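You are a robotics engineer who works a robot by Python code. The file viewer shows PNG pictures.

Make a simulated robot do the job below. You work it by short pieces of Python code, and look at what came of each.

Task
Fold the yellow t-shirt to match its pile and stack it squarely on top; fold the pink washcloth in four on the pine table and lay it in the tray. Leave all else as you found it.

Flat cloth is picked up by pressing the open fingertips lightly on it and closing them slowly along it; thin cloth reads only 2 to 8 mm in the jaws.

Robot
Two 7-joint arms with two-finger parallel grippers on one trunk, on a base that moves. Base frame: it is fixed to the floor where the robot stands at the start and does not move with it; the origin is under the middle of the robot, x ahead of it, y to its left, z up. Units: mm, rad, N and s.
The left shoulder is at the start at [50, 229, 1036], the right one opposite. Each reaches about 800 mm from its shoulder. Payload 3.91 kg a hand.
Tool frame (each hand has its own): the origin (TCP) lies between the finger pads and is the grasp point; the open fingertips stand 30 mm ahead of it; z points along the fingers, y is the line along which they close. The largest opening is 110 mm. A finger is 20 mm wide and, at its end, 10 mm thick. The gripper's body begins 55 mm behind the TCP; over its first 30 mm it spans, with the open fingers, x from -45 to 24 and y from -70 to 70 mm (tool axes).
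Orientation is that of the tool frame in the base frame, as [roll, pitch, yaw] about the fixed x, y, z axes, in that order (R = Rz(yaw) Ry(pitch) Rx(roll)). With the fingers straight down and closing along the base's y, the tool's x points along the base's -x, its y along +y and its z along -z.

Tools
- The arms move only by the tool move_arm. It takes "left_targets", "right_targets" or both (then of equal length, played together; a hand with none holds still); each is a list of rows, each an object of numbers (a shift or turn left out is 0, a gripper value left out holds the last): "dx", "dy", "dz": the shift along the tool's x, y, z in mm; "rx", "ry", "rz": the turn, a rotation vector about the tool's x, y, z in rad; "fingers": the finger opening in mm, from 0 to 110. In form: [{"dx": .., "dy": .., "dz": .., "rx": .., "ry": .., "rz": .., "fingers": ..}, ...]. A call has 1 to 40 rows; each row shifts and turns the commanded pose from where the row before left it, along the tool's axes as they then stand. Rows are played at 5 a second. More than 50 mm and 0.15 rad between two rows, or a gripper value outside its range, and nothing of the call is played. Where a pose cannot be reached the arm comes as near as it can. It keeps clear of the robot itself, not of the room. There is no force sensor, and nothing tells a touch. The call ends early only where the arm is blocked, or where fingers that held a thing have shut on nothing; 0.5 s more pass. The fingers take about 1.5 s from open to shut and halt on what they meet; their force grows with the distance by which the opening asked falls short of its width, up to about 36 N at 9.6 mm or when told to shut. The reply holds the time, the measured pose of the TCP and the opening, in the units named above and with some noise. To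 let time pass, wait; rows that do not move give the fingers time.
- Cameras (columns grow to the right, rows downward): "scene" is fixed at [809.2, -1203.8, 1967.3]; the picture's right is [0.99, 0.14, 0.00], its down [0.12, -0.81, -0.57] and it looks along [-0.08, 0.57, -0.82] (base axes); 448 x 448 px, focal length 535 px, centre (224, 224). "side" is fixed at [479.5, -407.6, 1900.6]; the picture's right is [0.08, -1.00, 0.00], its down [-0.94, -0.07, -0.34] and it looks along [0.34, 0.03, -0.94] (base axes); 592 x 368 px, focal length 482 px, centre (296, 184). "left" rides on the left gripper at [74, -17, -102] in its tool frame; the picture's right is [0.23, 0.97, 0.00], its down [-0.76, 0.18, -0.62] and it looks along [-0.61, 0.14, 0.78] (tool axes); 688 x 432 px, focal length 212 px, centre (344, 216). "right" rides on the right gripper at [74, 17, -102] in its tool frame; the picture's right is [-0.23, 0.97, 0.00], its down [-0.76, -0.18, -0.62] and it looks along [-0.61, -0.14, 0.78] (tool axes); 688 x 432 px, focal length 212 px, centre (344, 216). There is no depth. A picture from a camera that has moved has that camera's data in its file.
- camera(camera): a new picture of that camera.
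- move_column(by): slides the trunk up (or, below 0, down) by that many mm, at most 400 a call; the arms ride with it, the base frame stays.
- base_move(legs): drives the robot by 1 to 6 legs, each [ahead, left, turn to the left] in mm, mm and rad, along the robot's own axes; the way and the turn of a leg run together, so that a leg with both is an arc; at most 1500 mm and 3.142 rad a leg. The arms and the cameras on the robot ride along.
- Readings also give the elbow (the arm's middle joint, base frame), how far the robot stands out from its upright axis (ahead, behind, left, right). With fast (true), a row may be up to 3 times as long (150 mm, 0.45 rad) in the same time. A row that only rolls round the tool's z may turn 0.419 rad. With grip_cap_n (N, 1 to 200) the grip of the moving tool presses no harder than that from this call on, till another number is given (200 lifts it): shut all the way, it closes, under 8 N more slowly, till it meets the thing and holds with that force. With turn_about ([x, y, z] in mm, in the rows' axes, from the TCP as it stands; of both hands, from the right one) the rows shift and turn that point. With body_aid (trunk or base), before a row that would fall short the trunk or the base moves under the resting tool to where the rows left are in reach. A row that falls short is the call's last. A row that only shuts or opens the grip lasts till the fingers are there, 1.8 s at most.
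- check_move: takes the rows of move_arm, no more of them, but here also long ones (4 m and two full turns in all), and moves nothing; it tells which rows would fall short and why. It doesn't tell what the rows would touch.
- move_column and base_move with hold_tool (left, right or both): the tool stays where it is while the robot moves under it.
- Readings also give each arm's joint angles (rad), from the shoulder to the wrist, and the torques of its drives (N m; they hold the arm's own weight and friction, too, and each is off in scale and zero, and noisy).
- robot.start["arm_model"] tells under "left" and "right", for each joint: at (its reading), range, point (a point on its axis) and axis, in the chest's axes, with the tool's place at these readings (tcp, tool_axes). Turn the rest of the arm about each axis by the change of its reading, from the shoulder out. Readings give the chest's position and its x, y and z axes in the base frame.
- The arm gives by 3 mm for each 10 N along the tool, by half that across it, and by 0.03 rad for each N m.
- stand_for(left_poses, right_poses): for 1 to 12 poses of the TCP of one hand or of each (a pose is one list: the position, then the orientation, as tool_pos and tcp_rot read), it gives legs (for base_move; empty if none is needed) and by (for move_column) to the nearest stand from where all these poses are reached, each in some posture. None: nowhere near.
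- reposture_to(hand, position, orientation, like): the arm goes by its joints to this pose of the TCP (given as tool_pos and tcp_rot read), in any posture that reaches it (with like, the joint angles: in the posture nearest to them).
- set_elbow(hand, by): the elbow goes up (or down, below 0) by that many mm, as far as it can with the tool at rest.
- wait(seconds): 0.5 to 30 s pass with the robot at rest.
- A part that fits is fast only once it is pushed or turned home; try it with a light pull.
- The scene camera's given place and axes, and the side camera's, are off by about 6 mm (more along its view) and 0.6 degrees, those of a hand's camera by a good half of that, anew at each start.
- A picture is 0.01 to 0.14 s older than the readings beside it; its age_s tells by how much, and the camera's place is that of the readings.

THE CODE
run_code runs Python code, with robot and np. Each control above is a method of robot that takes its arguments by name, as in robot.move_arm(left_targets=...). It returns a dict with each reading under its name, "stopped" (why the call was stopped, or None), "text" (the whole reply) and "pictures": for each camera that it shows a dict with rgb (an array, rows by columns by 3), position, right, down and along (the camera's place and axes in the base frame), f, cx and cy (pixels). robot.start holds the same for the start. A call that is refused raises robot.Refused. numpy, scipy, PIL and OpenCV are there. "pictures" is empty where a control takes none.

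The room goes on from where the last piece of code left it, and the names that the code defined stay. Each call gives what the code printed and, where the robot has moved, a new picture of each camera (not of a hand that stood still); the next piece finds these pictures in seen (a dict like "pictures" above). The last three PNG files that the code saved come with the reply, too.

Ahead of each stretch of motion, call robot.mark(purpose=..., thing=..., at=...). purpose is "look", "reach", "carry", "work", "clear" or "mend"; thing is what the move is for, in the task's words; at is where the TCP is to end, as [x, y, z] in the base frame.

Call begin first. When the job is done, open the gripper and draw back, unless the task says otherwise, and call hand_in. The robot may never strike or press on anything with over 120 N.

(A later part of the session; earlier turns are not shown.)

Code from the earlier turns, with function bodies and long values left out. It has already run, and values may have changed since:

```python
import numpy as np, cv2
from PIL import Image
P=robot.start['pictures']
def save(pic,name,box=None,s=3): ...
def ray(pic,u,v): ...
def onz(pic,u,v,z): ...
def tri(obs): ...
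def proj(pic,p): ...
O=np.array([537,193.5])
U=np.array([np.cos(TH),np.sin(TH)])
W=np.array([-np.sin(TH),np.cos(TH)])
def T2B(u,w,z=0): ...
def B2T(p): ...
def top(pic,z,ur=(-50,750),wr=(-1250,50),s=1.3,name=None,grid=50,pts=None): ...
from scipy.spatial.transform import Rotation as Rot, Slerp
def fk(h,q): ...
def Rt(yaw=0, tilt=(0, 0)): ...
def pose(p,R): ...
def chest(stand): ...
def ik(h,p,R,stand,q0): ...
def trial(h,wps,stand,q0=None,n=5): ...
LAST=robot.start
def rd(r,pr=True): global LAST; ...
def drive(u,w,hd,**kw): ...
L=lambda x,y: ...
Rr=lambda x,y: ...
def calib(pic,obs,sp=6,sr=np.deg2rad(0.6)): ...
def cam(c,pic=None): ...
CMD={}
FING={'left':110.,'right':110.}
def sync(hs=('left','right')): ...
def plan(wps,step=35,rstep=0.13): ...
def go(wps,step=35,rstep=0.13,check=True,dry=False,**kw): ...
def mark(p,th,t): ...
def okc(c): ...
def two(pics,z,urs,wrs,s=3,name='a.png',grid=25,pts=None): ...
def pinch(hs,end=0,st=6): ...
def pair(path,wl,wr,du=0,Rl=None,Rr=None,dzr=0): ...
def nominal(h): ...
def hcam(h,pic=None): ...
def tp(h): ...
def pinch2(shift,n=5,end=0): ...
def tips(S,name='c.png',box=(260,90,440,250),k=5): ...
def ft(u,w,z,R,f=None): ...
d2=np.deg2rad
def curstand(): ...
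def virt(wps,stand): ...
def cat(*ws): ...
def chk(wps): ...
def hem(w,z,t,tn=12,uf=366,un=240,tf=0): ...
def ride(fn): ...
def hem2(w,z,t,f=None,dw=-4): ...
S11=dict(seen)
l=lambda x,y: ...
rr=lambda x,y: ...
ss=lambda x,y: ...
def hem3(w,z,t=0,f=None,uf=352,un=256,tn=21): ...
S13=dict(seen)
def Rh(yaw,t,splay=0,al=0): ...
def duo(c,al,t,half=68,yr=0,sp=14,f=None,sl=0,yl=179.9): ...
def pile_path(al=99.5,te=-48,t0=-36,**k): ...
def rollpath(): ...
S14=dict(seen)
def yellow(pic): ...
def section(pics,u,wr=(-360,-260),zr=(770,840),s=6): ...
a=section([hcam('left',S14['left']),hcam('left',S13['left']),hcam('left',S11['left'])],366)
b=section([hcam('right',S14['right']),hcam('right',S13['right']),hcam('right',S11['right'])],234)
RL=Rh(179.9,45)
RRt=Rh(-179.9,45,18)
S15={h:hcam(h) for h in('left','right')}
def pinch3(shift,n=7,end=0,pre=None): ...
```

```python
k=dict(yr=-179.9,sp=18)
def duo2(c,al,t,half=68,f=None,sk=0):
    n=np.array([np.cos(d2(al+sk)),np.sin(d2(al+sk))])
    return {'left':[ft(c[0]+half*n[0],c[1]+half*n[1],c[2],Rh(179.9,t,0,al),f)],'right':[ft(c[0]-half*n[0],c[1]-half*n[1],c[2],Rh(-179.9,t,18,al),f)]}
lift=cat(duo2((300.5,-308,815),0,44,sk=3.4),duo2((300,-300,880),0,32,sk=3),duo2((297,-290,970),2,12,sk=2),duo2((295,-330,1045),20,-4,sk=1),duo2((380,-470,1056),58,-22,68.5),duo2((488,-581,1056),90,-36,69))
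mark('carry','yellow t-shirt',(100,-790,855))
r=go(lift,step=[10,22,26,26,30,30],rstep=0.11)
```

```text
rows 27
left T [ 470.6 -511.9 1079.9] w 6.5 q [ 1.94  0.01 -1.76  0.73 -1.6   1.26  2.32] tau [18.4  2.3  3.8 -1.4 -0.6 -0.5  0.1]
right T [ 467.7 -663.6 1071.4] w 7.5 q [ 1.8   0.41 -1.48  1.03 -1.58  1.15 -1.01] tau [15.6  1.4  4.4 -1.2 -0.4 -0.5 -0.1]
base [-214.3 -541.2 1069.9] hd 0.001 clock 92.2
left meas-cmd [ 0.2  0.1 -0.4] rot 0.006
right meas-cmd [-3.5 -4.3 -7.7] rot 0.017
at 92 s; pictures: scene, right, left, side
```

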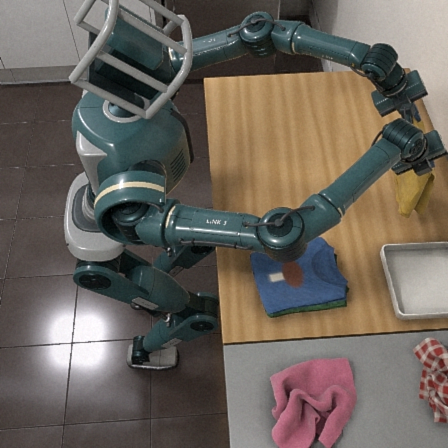

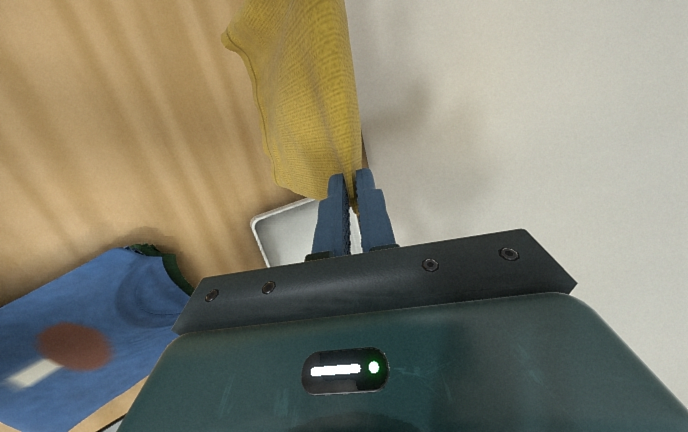

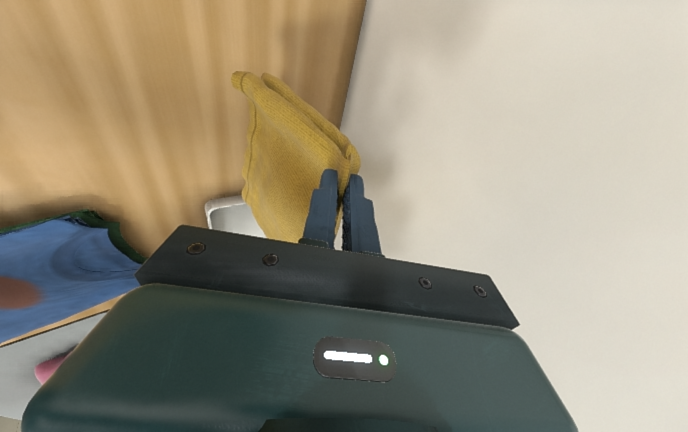

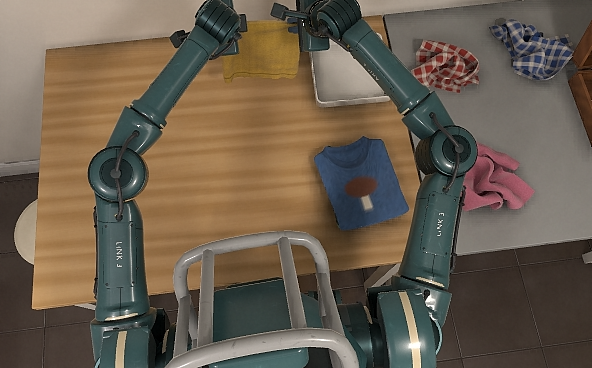

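```python
print(LAST['text'])
c=robot.camera(camera='right');print(c['text'])
S16=dict(seen)
save(S16['scene'],'a.png',(340,40,448,230),6)
save(S16['side'],'b.png',(160,0,400,110),6)
```

```text
clock: 92.2
left_tool_pos: [1102.3, -211.4, 1079.9]
left_tcp_rot: [2.518, 0.003, 1.775]
left_width: 6.5
left_joint angles: [1.943, 0.007, -1.758, 0.726, -1.599, 1.257, 2.32]
left_joint torques: [18.4, 2.31, 3.77, -1.38, -0.55, -0.52, 0.13]
left_elbow: [727.1, -106.1, 1179.1]
right_tool_pos: [1130.5, -360.4, 1071.4]
right_tcp_rot: [2.492, -0.262, 1.953]
right_width: 7.5
right_joint angles: [1.798, 0.414, -1.477, 1.033, -1.578, 1.148, -1.011]
right_joint torques: [15.64, 1.43, 4.41, -1.19, -0.37, -0.46, -0.11]
right_elbow: [832.0, -643.0, 1136.9]
left joints allow a turn about the tool's z of: [5.236, -0.698]
right joints allow a turn about the tool's z of: [4.014, -1.92]
trunk travel left (down, up): [-290.0, 213.0]
robot x, y, heading: [437.9, -380.1, 0.207]
stands out: [720.0, 300.0, 300.0, 400.0]
chest position: [436.9, -382.3, 1069.9]
chest axes: [[0.9791, 0.2032, 0.0001], [-0.2032, 0.9791, -0.0001], [-0.0001, 0.0001, 1.0]]
taken
at 95 s; pictures: a.png, b.png
```

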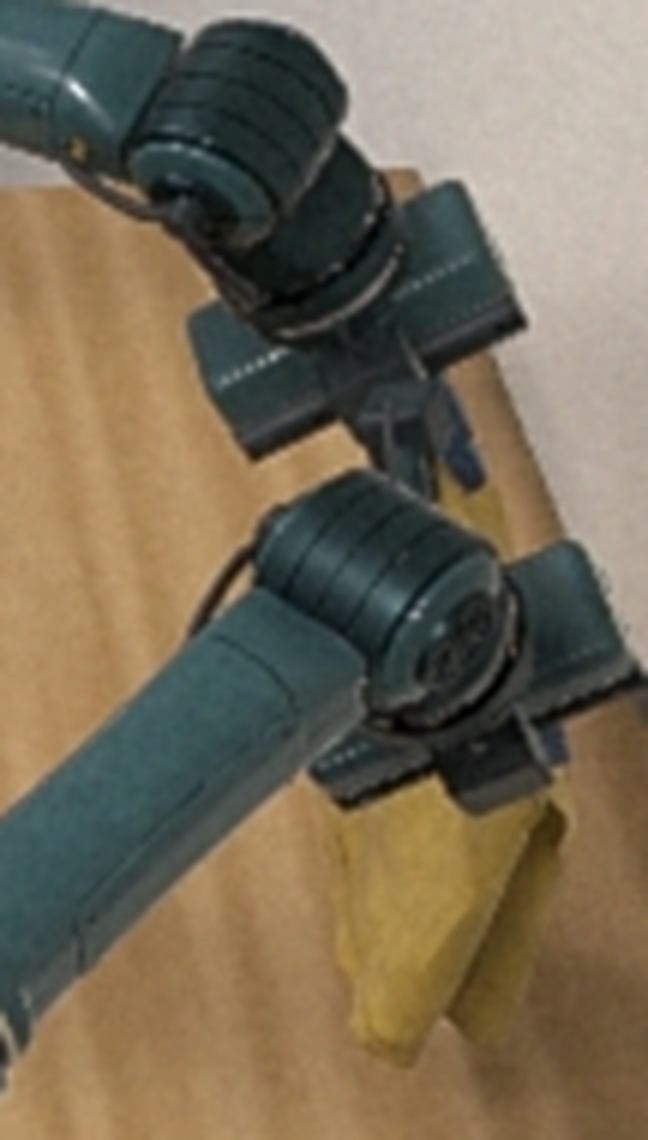

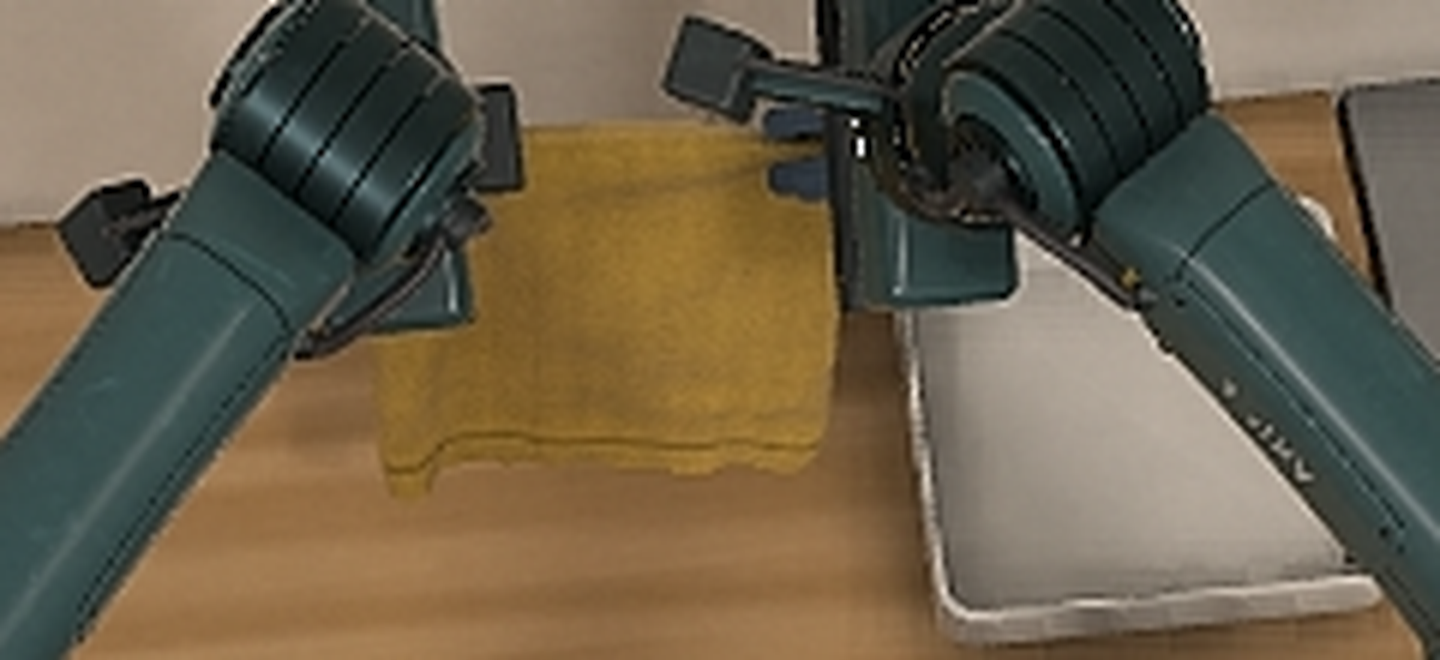

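```python
sync()
r=ride(lambda:drive(-380,-830,0.166))
def tipT(h,r=None):
    r=r or LAST;R=Rot.from_euler('xyz',r[h+'_tcp_rot']).as_matrix();return B2T(np.array(r[h+'_tool_pos'])+30*R[:,2])
print(tipT('left'),tipT('right'))
```

```text
leg [-189.10682267607788, -274.50059383045084, 0.1673162793541694]
left T [ 289.7 -686.5 1079.9] w 6.5 q [ 1.94  0.01 -1.76  0.73 -1.6   1.25  2.32] tau [17.7  2.   4.1 -1.7 -0.4 -0.4  0.1]
right T [ 311.9 -836.5 1071. ] w 7.5 q [ 1.8   0.41 -1.48  1.04 -1.58  1.15 -1.  ] tau [15.8  0.7  4.8 -1.6 -0.2 -0.4 -0.2]
base [-377.8 -834.8 1069.8] hd 0.169 clock 97.8
left meas-cmd [-0.3  0.5  0.1]
right meas-cmd [-0.6  0.5 -0.3]
[ 307.  -683.7 1055.5] [ 327.  -824.6 1047.9]
at 98 s; pictures: scene, right, left, side
```

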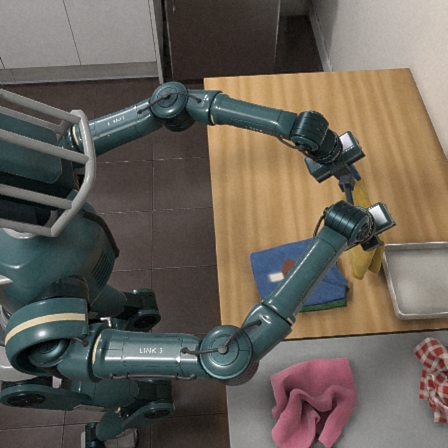

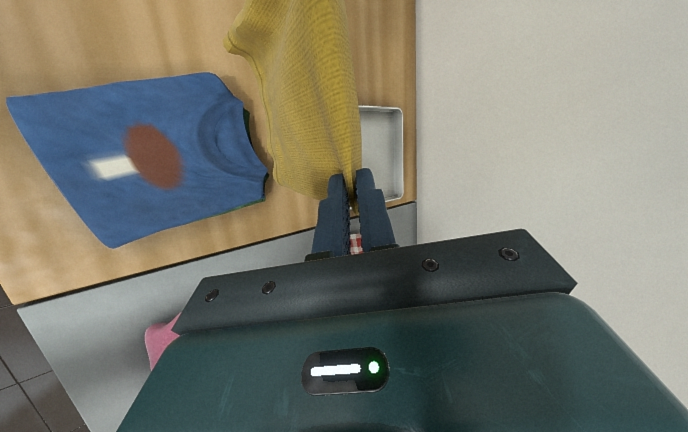

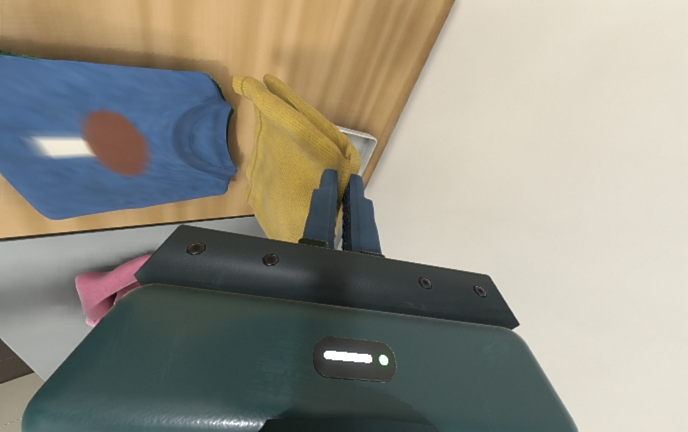

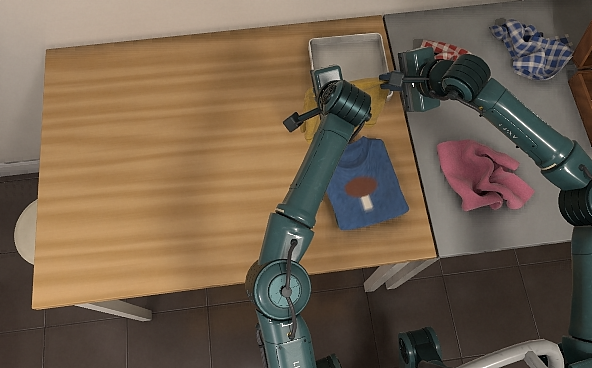

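```python
S17=dict(seen)
cl=hcam('left',S17['left']);cr=hcam('right',S17['right']);sc=cam('scene',S17['scene']);sd=cam('side',S17['side'])
two([cl,cr],816,[(40,400)]*2,[(-930,-620)]*2,s=2.8,name='a.png')
Image.fromarray(np.hstack([np.array(Image.fromarray(S17['left']['rgb']).crop((180,40,390,250)).resize((840,840),Image.LANCZOS)),np.array(Image.fromarray(S17['right']['rgb']).crop((180,0,390,210)).resize((840,840),Image.LANCZOS))])).save('b.png')
save(sc,'c.png',(320,160,410,300),8)
```

```text
at 98 s; pictures: a.png, b.png, c.png
```

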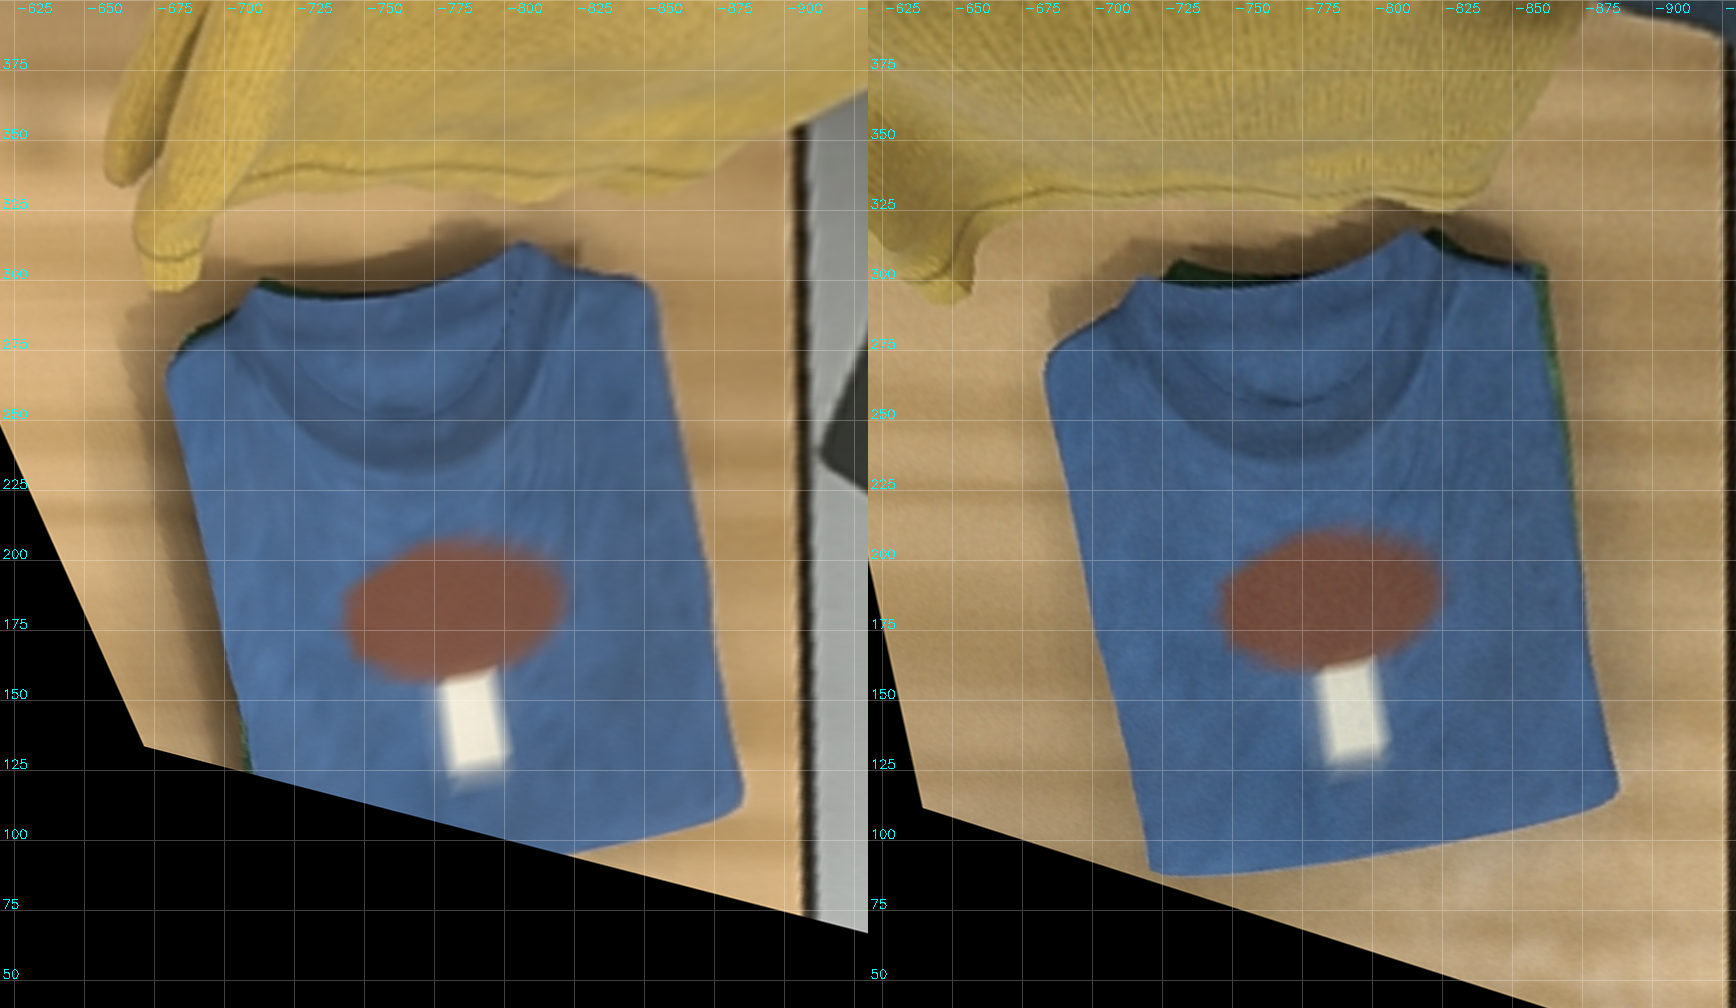

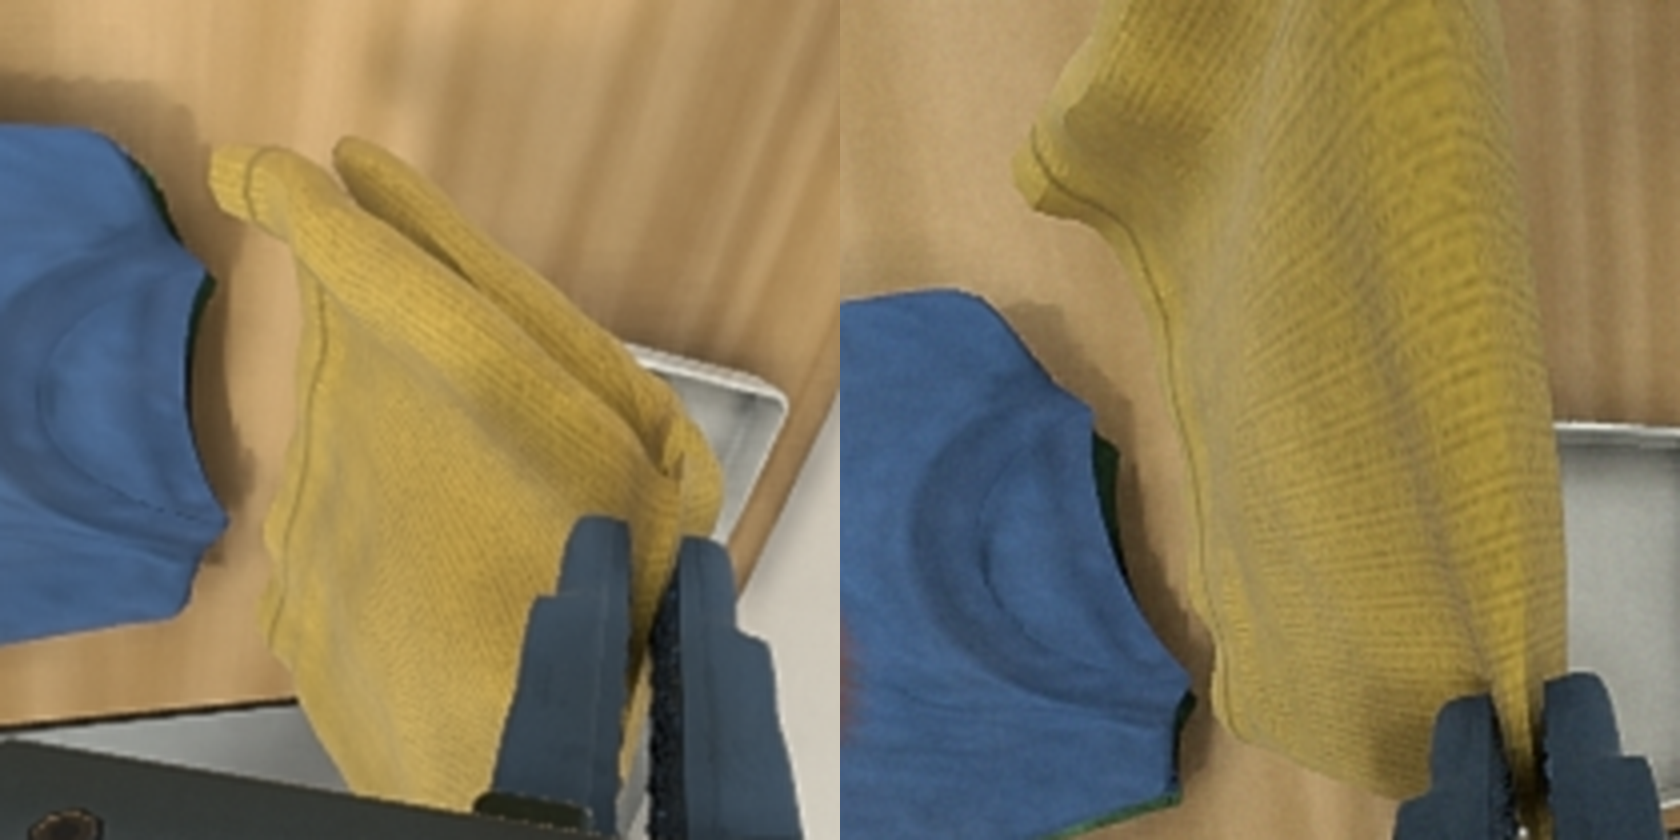

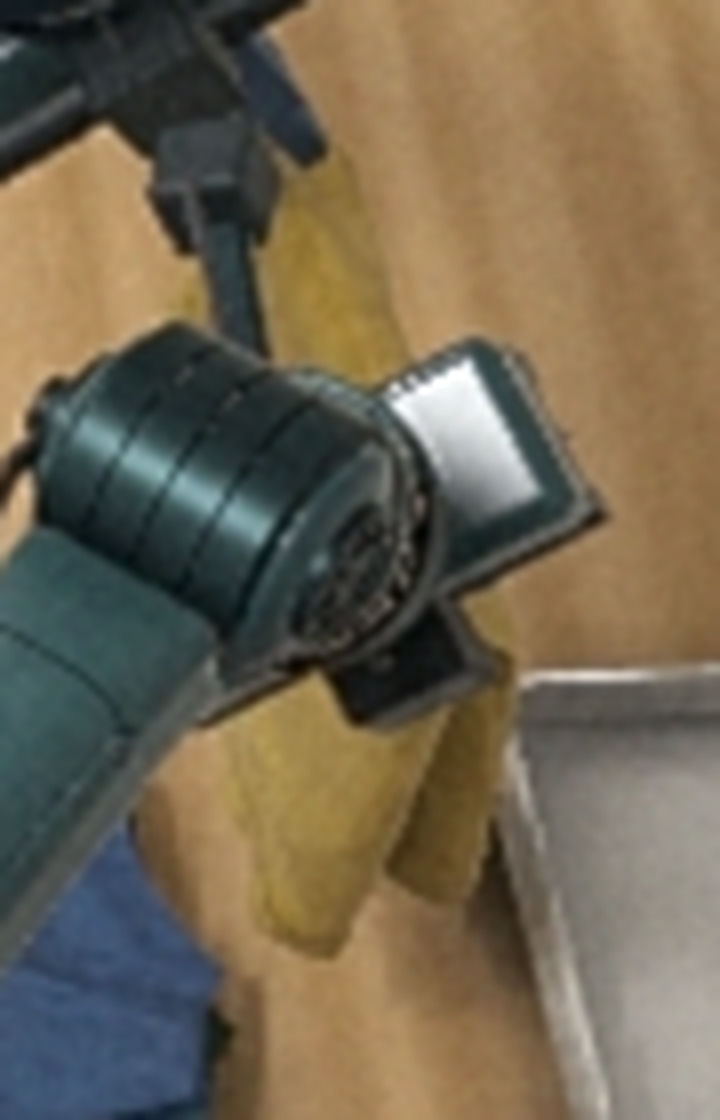

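```python
l=lambda x,y:(cl,180+x/4,40+y/4);rr=lambda x,y:(cr,180+(x-840)/4,y/4);ss=lambda x,y:(sc,320+x/8,160+y/8)
for k_,o in {'hem left corner':[l(213,190),rr(1022,195)],'hem left stitch':[l(247,215),rr(1085,200)],'hem right':[l(270,645),rr(1228,735)],'hem right2':[rr(1228,735),ss(270,930)],'hem mid':[l(266,530),rr(1195,595)],
 'pile collar R':[l(228,520),rr(1192,690)],'pile collar L':[l(205,270),rr(1092,410)],'pile shoulder R':[l(185,612),rr(1175,792)],'pile shoulder L':[l(100,133),rr(965,293)]}.items():
    p,e=tri(o);print(k_,B2T(p),e)
for h in('left','right'):print(h,proj(sd,T2B(*tipT(h))),proj(sc,T2B(*tipT(h))))
save(sd,'a.png',(280,40,450,240),6)
```

```text
hem left corner [ 284.6 -675.7  868.8] [1.3, 1.3]
hem left stitch [ 296.3 -678.1  874.2] [5.3, 5.3]
hem right [ 317.4 -833.   866.5] [0.4, 0.4]
hem right2 [ 307.8 -830.7  888.6] [4.1, 4.1]
hem mid [ 314.4 -785.5  859.2] [1.4, 1.4]
pile collar R [ 321.9 -818.8  791.1] [0.7, 0.7]
pile collar L [ 302.  -714.1  802.3] [1.2, 1.2]
pile shoulder R [ 304.9 -858.8  803.3] [0.9, 0.9]
pile shoulder L [ 268.8 -680.3  806.4] [1.0, 1.0]
left [320.8  91.6] [356.4 179.1]
right [388.7  77.6] [379.5 234.4]
at 98 s; pictures: a.png
```

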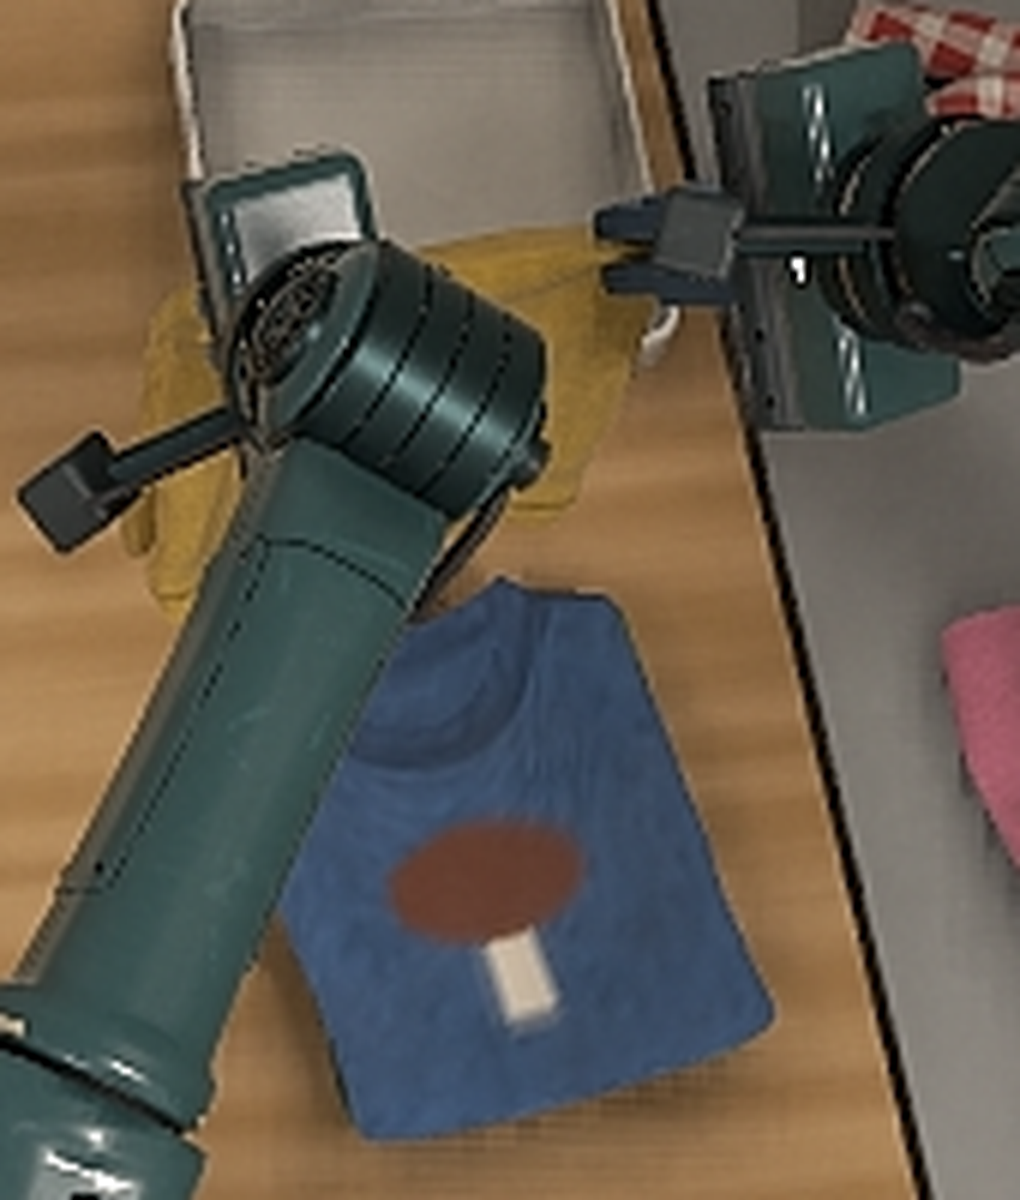

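```python
PA=10.3;pd=np.array([np.cos(d2(PA)),np.sin(d2(PA))]);pn=np.array([-pd[1],pd[0]]);pe=np.array([93.5,-803.5])
def onpile(s,z,t,f=None,lat=1,half=69.5):
    c=pe+pd*s+pn*lat;w=duo2((c[0],c[1],z),90+PA,t,half,f)
    for h,o in(('left',(-1.5,0,1)),('right',(1.5,0,0))):
        p,R,f_=w[h][0];w[h][0]=(tuple(np.array(p)+o),R,f_)
    return w
laypath=cat(onpile(228,1030,-36),onpile(213,1003,-36),onpile(170,968,-38),onpile(100,906,-41),onpile(38,851,-44))
chk(cat(laypath,onpile(8,829,-44),onpile(-22,850,-44),onpile(-22,900,-35)))
r=go(laypath,step=[10,11,16,18,16],rstep=0.08)
print(tipT('left'),tipT('right'))
```

```text
every row is in reach
rows 20
left T [  95.8 -730.2  874.2] w 6.3 q [ 1.2   0.35 -1.38  1.95 -2.65  1.68  3.  ] tau [13.6 -1.1  6.2  2.2 -0.6 -0.   0. ]
right T [ 126.5 -876.2  871. ] w 7.5 q [ 1.45  0.91 -1.68  2.13 -2.44  0.92 -0.19] tau [10.6  1.6  5.4 -0.4 -0.6 -0.1 -0.2]
base [-378.  -835.1 1070.3] hd 0.169 clock 104.0
left meas-cmd [-0.5  0.8  0.6] rot 0.007
right meas-cmd [-0.3  0.6 -0.5] rot 0.007
[ 116.2 -726.6  852.5] [ 144.3 -863.4  850.4]
at 104 s; pictures: scene, right, left, side
```

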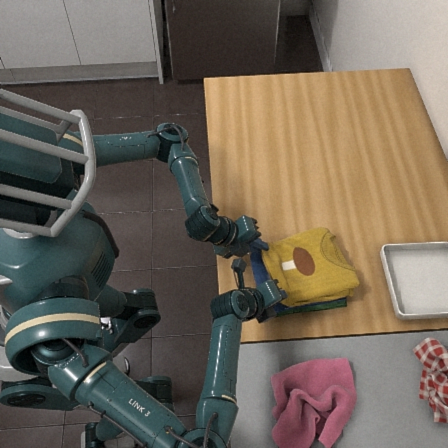

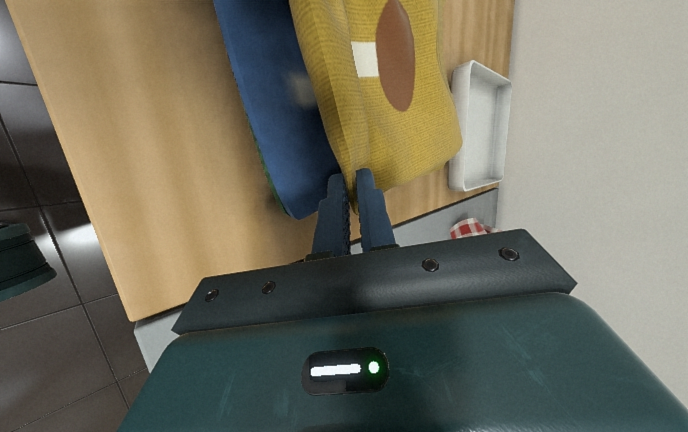

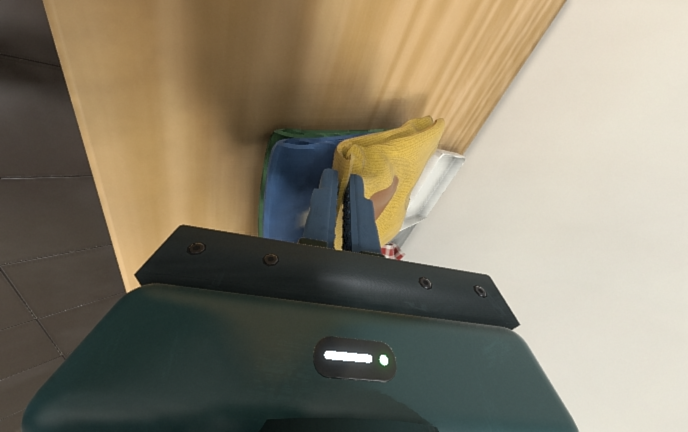

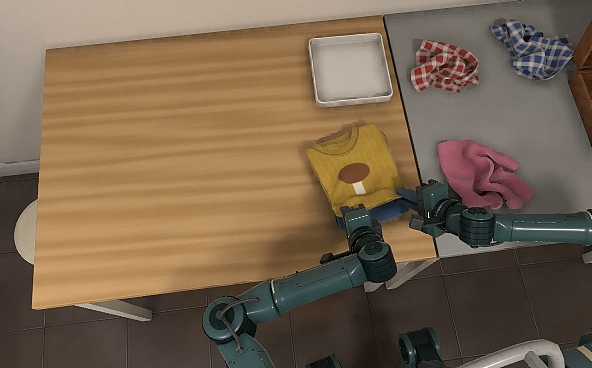

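```python
S18=dict(seen)
def topP(pic,z,s=3.2,sr=(-50,280),lr=(-140,140),outline=None):
    """top view in the pile's axes (s up, lateral to the left)"""
    ss_=np.arange(sr[1],sr[0],-1/s);ls=np.arange(lr[1],lr[0],-1/s);SS,LL=np.meshgrid(ss_,ls,indexing='ij')
    uu=pe[0]+pd[0]*SS+pn[0]*LL;ww=pe[1]+pd[1]*SS+pn[1]*LL
    p=np.stack([O[0]+U[0]*uu+W[0]*ww,O[1]+U[1]*uu+W[1]*ww,np.full_like(uu,z)],-1)
    uv=proj(pic,p).astype(np.float32);uv[((p-pic['position'])@pic['along'])<5]=-100
    im=cv2.remap(np.ascontiguousarray(pic['rgb']).astype(np.uint8),uv[...,0]-.5,uv[...,1]-.5,cv2.INTER_CUBIC)
    raw=im.copy();ov=im.copy()
    for a in range(-50,281,25): cv2.line(ov,(0,int((sr[1]-a)*s)),(im.shape[1],int((sr[1]-a)*s)),(255,255,255),1)
    for a in range(-125,141,25): cv2.line(ov,(int((lr[1]-a)*s),0),(int((lr[1]-a)*s),im.shape[0]),(255,255,255),1)
    im=cv2.addWeighted(im,.8,ov,.2,0)
    for a in range(-50,281,25): cv2.putText(im,str(a),(2,int((sr[1]-a)*s)-2),0,.42,(0,255,255),1)
    for a in range(-125,141,25): cv2.putText(im,str(a),(int((lr[1]-a)*s)+2,12),0,.42,(0,255,255),1)
    if outline is not None: cv2.drawContours(im,outline,-1,(255,0,0),1)
    return im,raw
def blue_outline(pic,z):
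    raw=topP(pic,z)[1].astype(int);m=((raw[...,2]>raw[...,0]+8)).astype(np.uint8)
    m=cv2.morphologyEx(m,cv2.MORPH_OPEN,np.ones((5,5)))
    cs,_=cv2.findContours(m,cv2.RETR_EXTERNAL,cv2.CHAIN_APPROX_NONE);return [max(cs,key=cv2.contourArea)]
OUT={c:blue_outline(cam(c,P[c]),812) for c in('side','scene')}
def cmp(S,z=830,name='a.png'):
    Image.fromarray(np.hstack([topP(cam(c,S[c]),z,outline=OUT[c])[0] for c in('side','scene')])).save(name)
cmp(S18,826)
Image.fromarray(np.hstack([np.array(Image.fromarray(S18['left']['rgb']).crop((240,90,480,260)).resize((1080,765),Image.LANCZOS)),np.array(Image.fromarray(S18['right']['rgb']).crop((210,0,480,255)).resize((810,765),Image.LANCZOS))])).save('b.png')
```

```text
at 104 s; pictures: a.png, b.png
```

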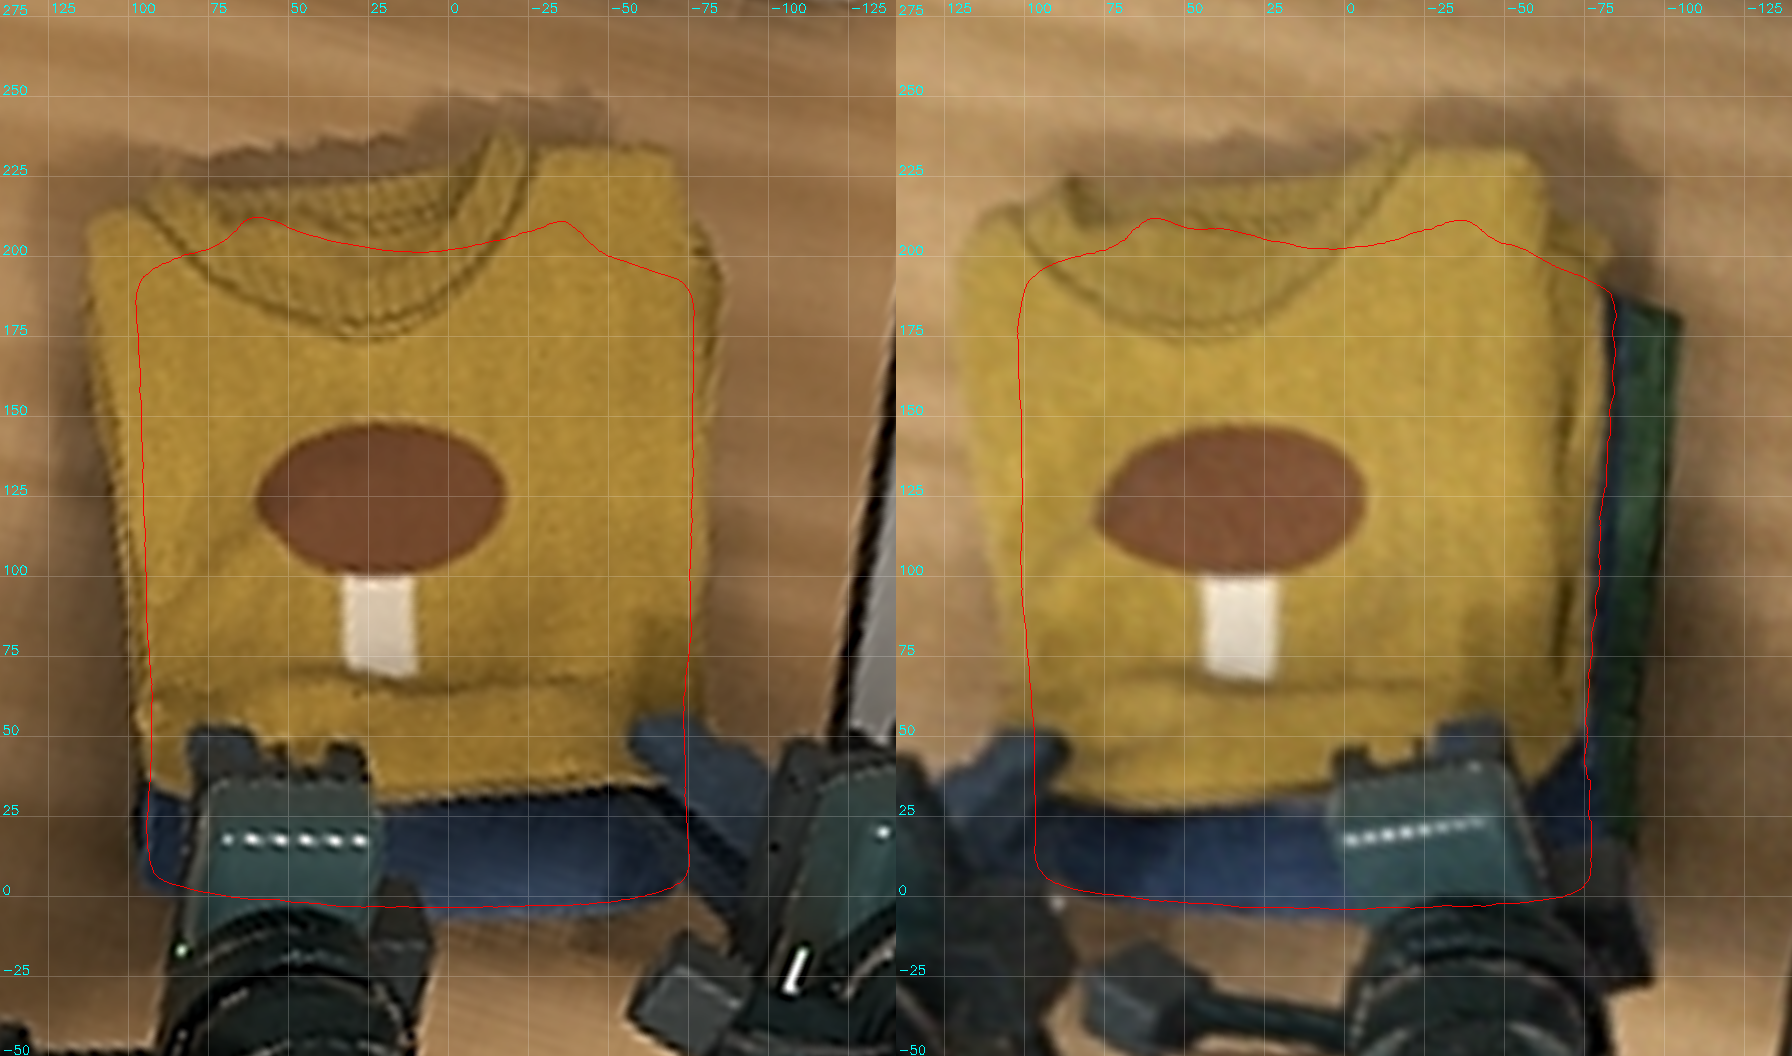

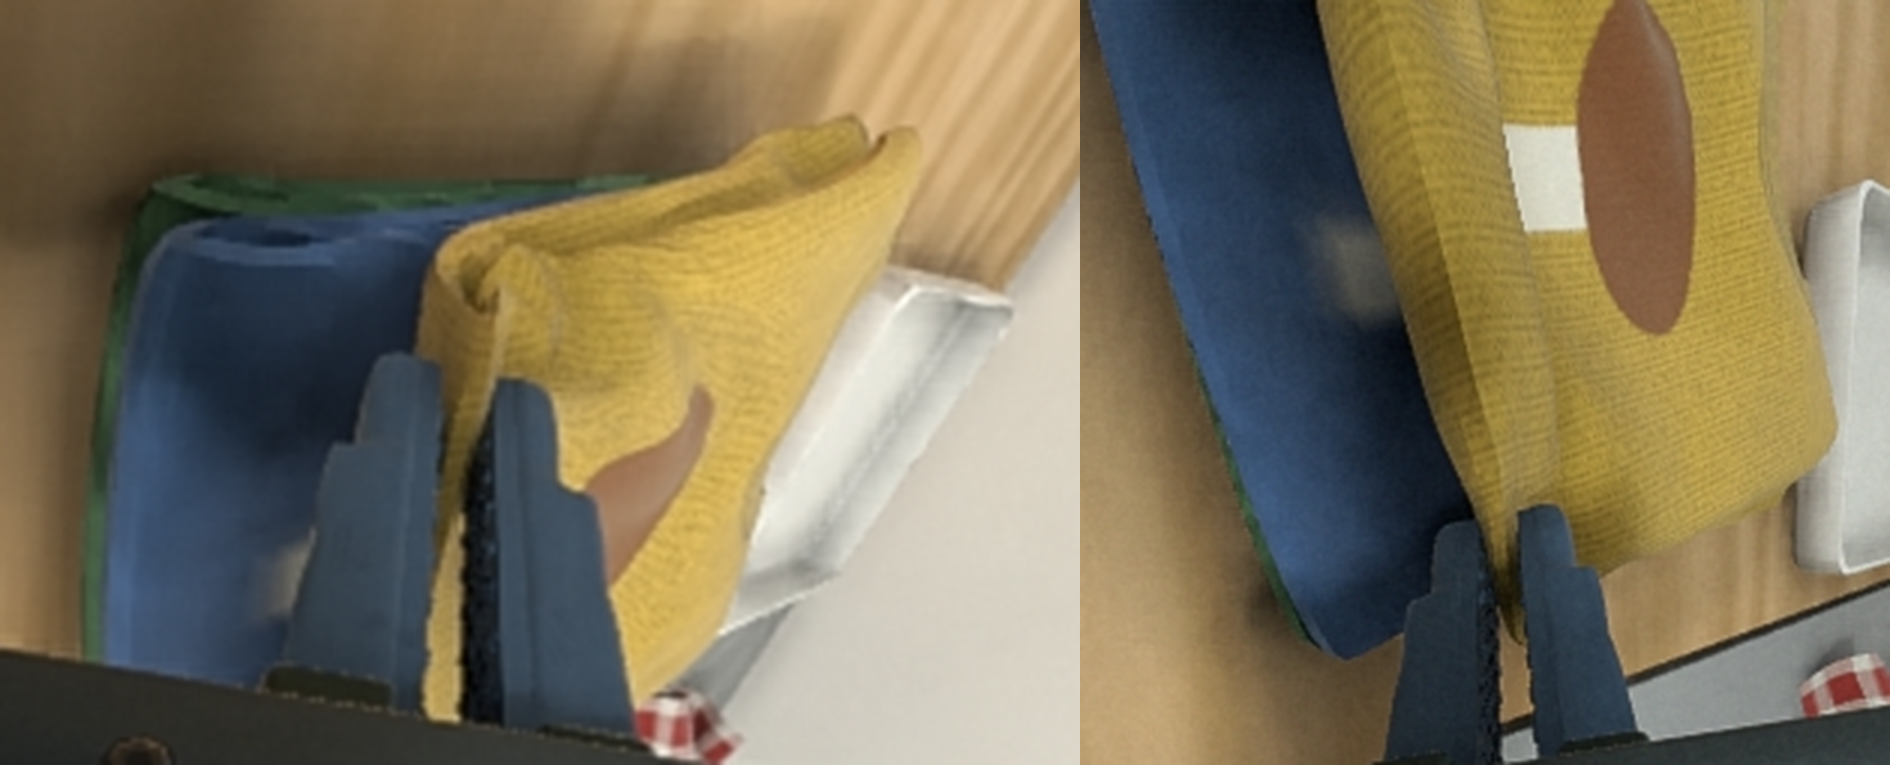

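```python
def onpile2(s,z,t,f=None,lat=-2,da=-2.5,half=69.5):
    c=pe+pd*s+pn*lat;w=duo2((c[0],c[1],z),90+PA+da,t,half,f)
    for h,o in(('left',(-1.5,0,1)),('right',(1.5,0,0))):
        p,R,f_=w[h][0];w[h][0]=(tuple(np.array(p)+o),R,f_)
    return w
r=go(cat(onpile2(18,842,-44),onpile2(4,831,-44)),step=[8,6],rstep=0.08)
print(tipT('left'),tipT('right'))
S19={c:cam(c) for c in('side','scene')};cmp(S19,832)
```

```text
rows 7
left T [  66.9 -738.1  857.1] w 7.0 q [ 1.11  0.36 -1.4   2.05 -2.75  1.71  3.01] tau [ 8.5 -0.9  3.1  2.9  0.8  0.3  0. ]
right T [  90.7 -884.8  852.7] w 8.3 q [ 1.37  0.94 -1.69  2.26 -2.61  1.02 -0.05] tau [ 7.   2.7  3.5  0.7  0.1  0.  -0.1]
base [-378.  -835.1 1070. ] hd 0.169 clock 108.9
left meas-cmd [0.7 0.6 3.5] rot 0.018
right meas-cmd [0.3 0.6 1.2] rot 0.009
[  87.9 -735.3  835.9] [ 109.3 -873.1  832.3]
at 109 s; pictures: scene, right, left, side, a.png
```

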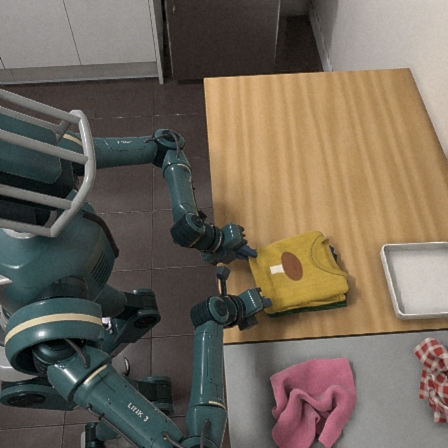

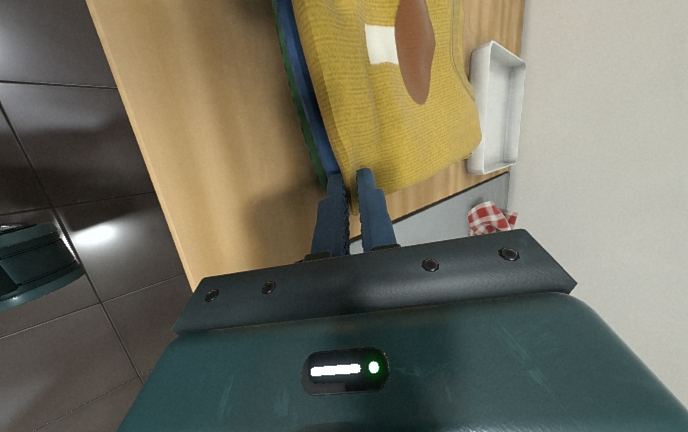

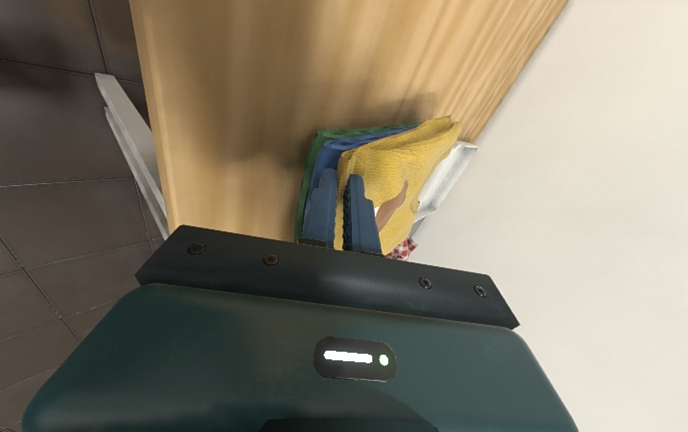

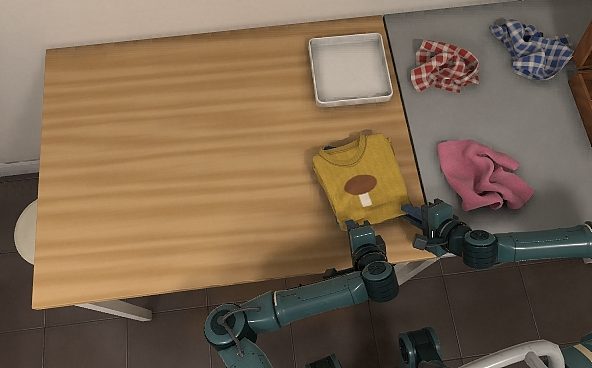

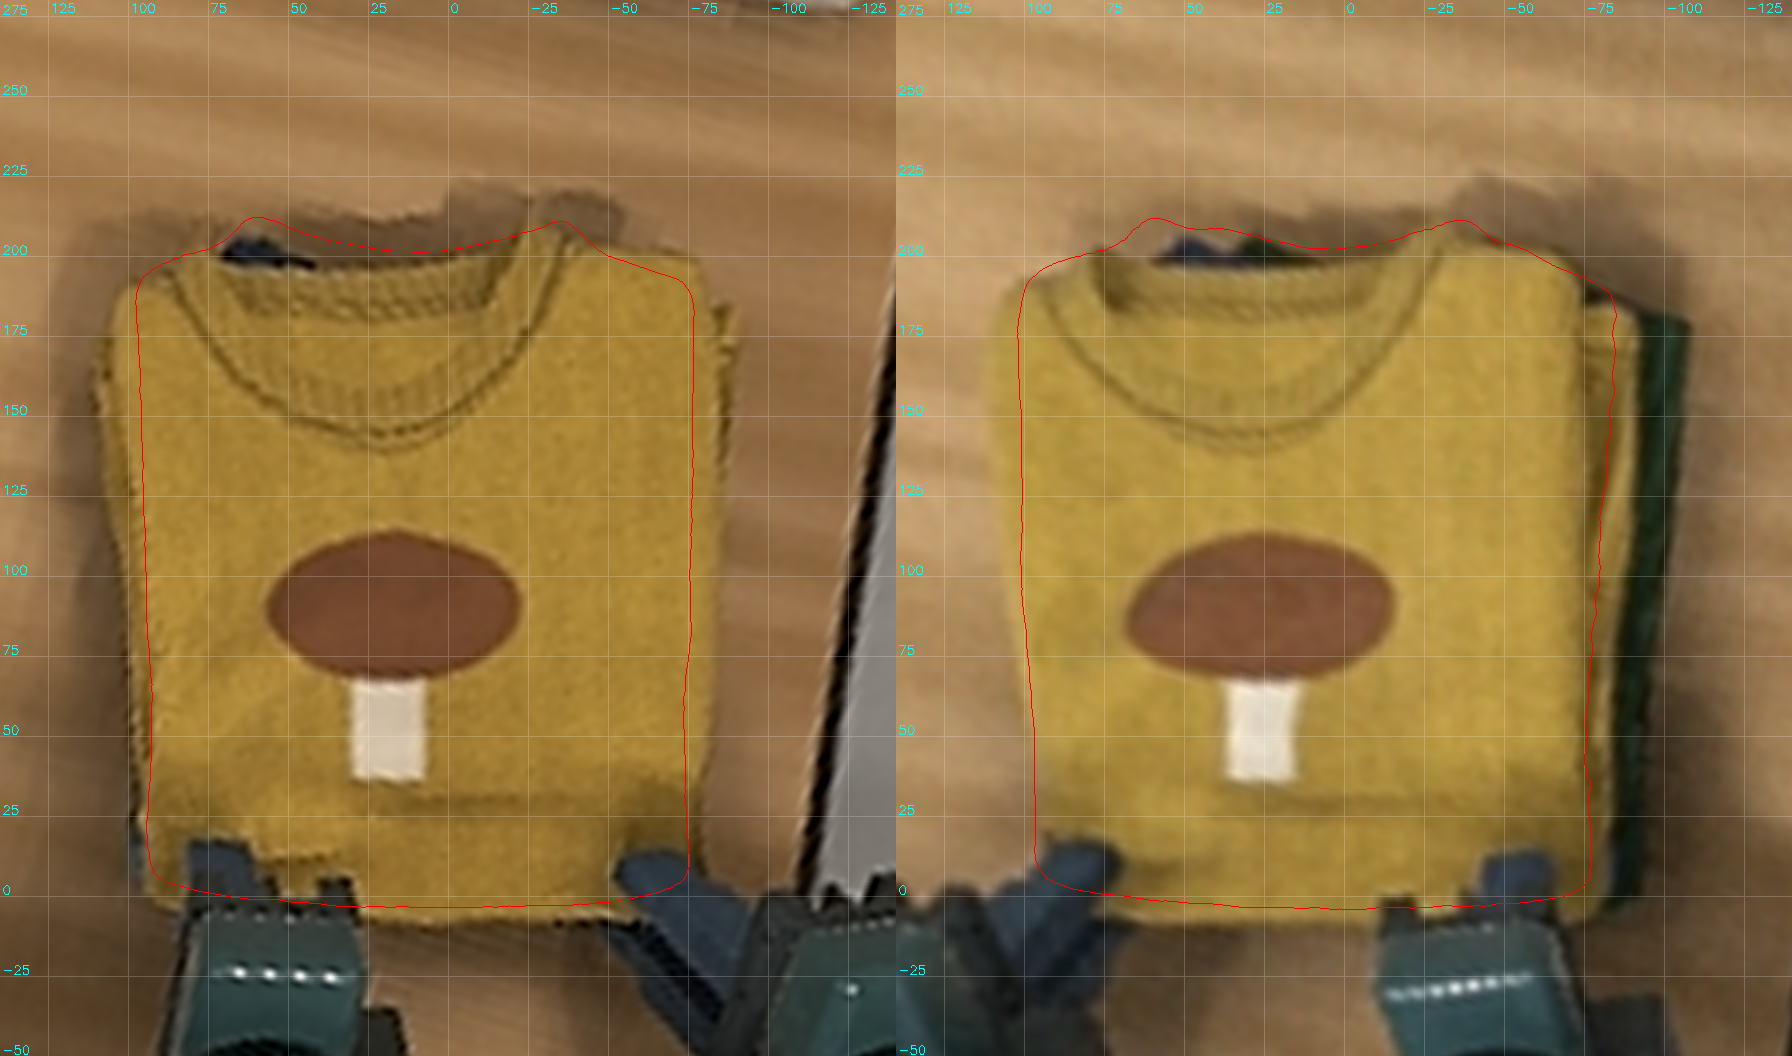

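```python
mark('clear','yellow t-shirt',(50,-800,915))
r=go(cat(onpile2(7,838,-44,18),onpile2(10,843,-44,28),onpile2(10,843.5,-43.5,28),onpile2(-26,848,-38,28),onpile2(-30,890,-28,28,half=76)),step=[5,4,0.6,9,18],rstep=0.08)
S20={c:cam(c) for c in('side','scene')};cmp(S20,834)
```

```text
rows 11
left T [  37.5 -736.   918. ] w 28.2 q [ 1.19  0.3  -1.14  2.04 -2.31  1.95  2.93] tau [12.4 -0.2  5.4  2.3 -0.6 -0.2  0. ]
right T [  63.7 -896.8  914.6] w 27.5 q [ 1.6   0.98 -1.58  2.27 -1.96  1.14 -0.25] tau [ 9.8  2.1  5.5 -0.8 -0.4 -0.1 -0.1]
base [-378.  -835.1 1070.3] hd 0.169 clock 112.1
left meas-cmd [-1.1  1.4  0.5] rot 0.008
right meas-cmd [-0.5  0.4 -0.6] rot 0.001
at 112 s; pictures: scene, right, left, side, a.png
```

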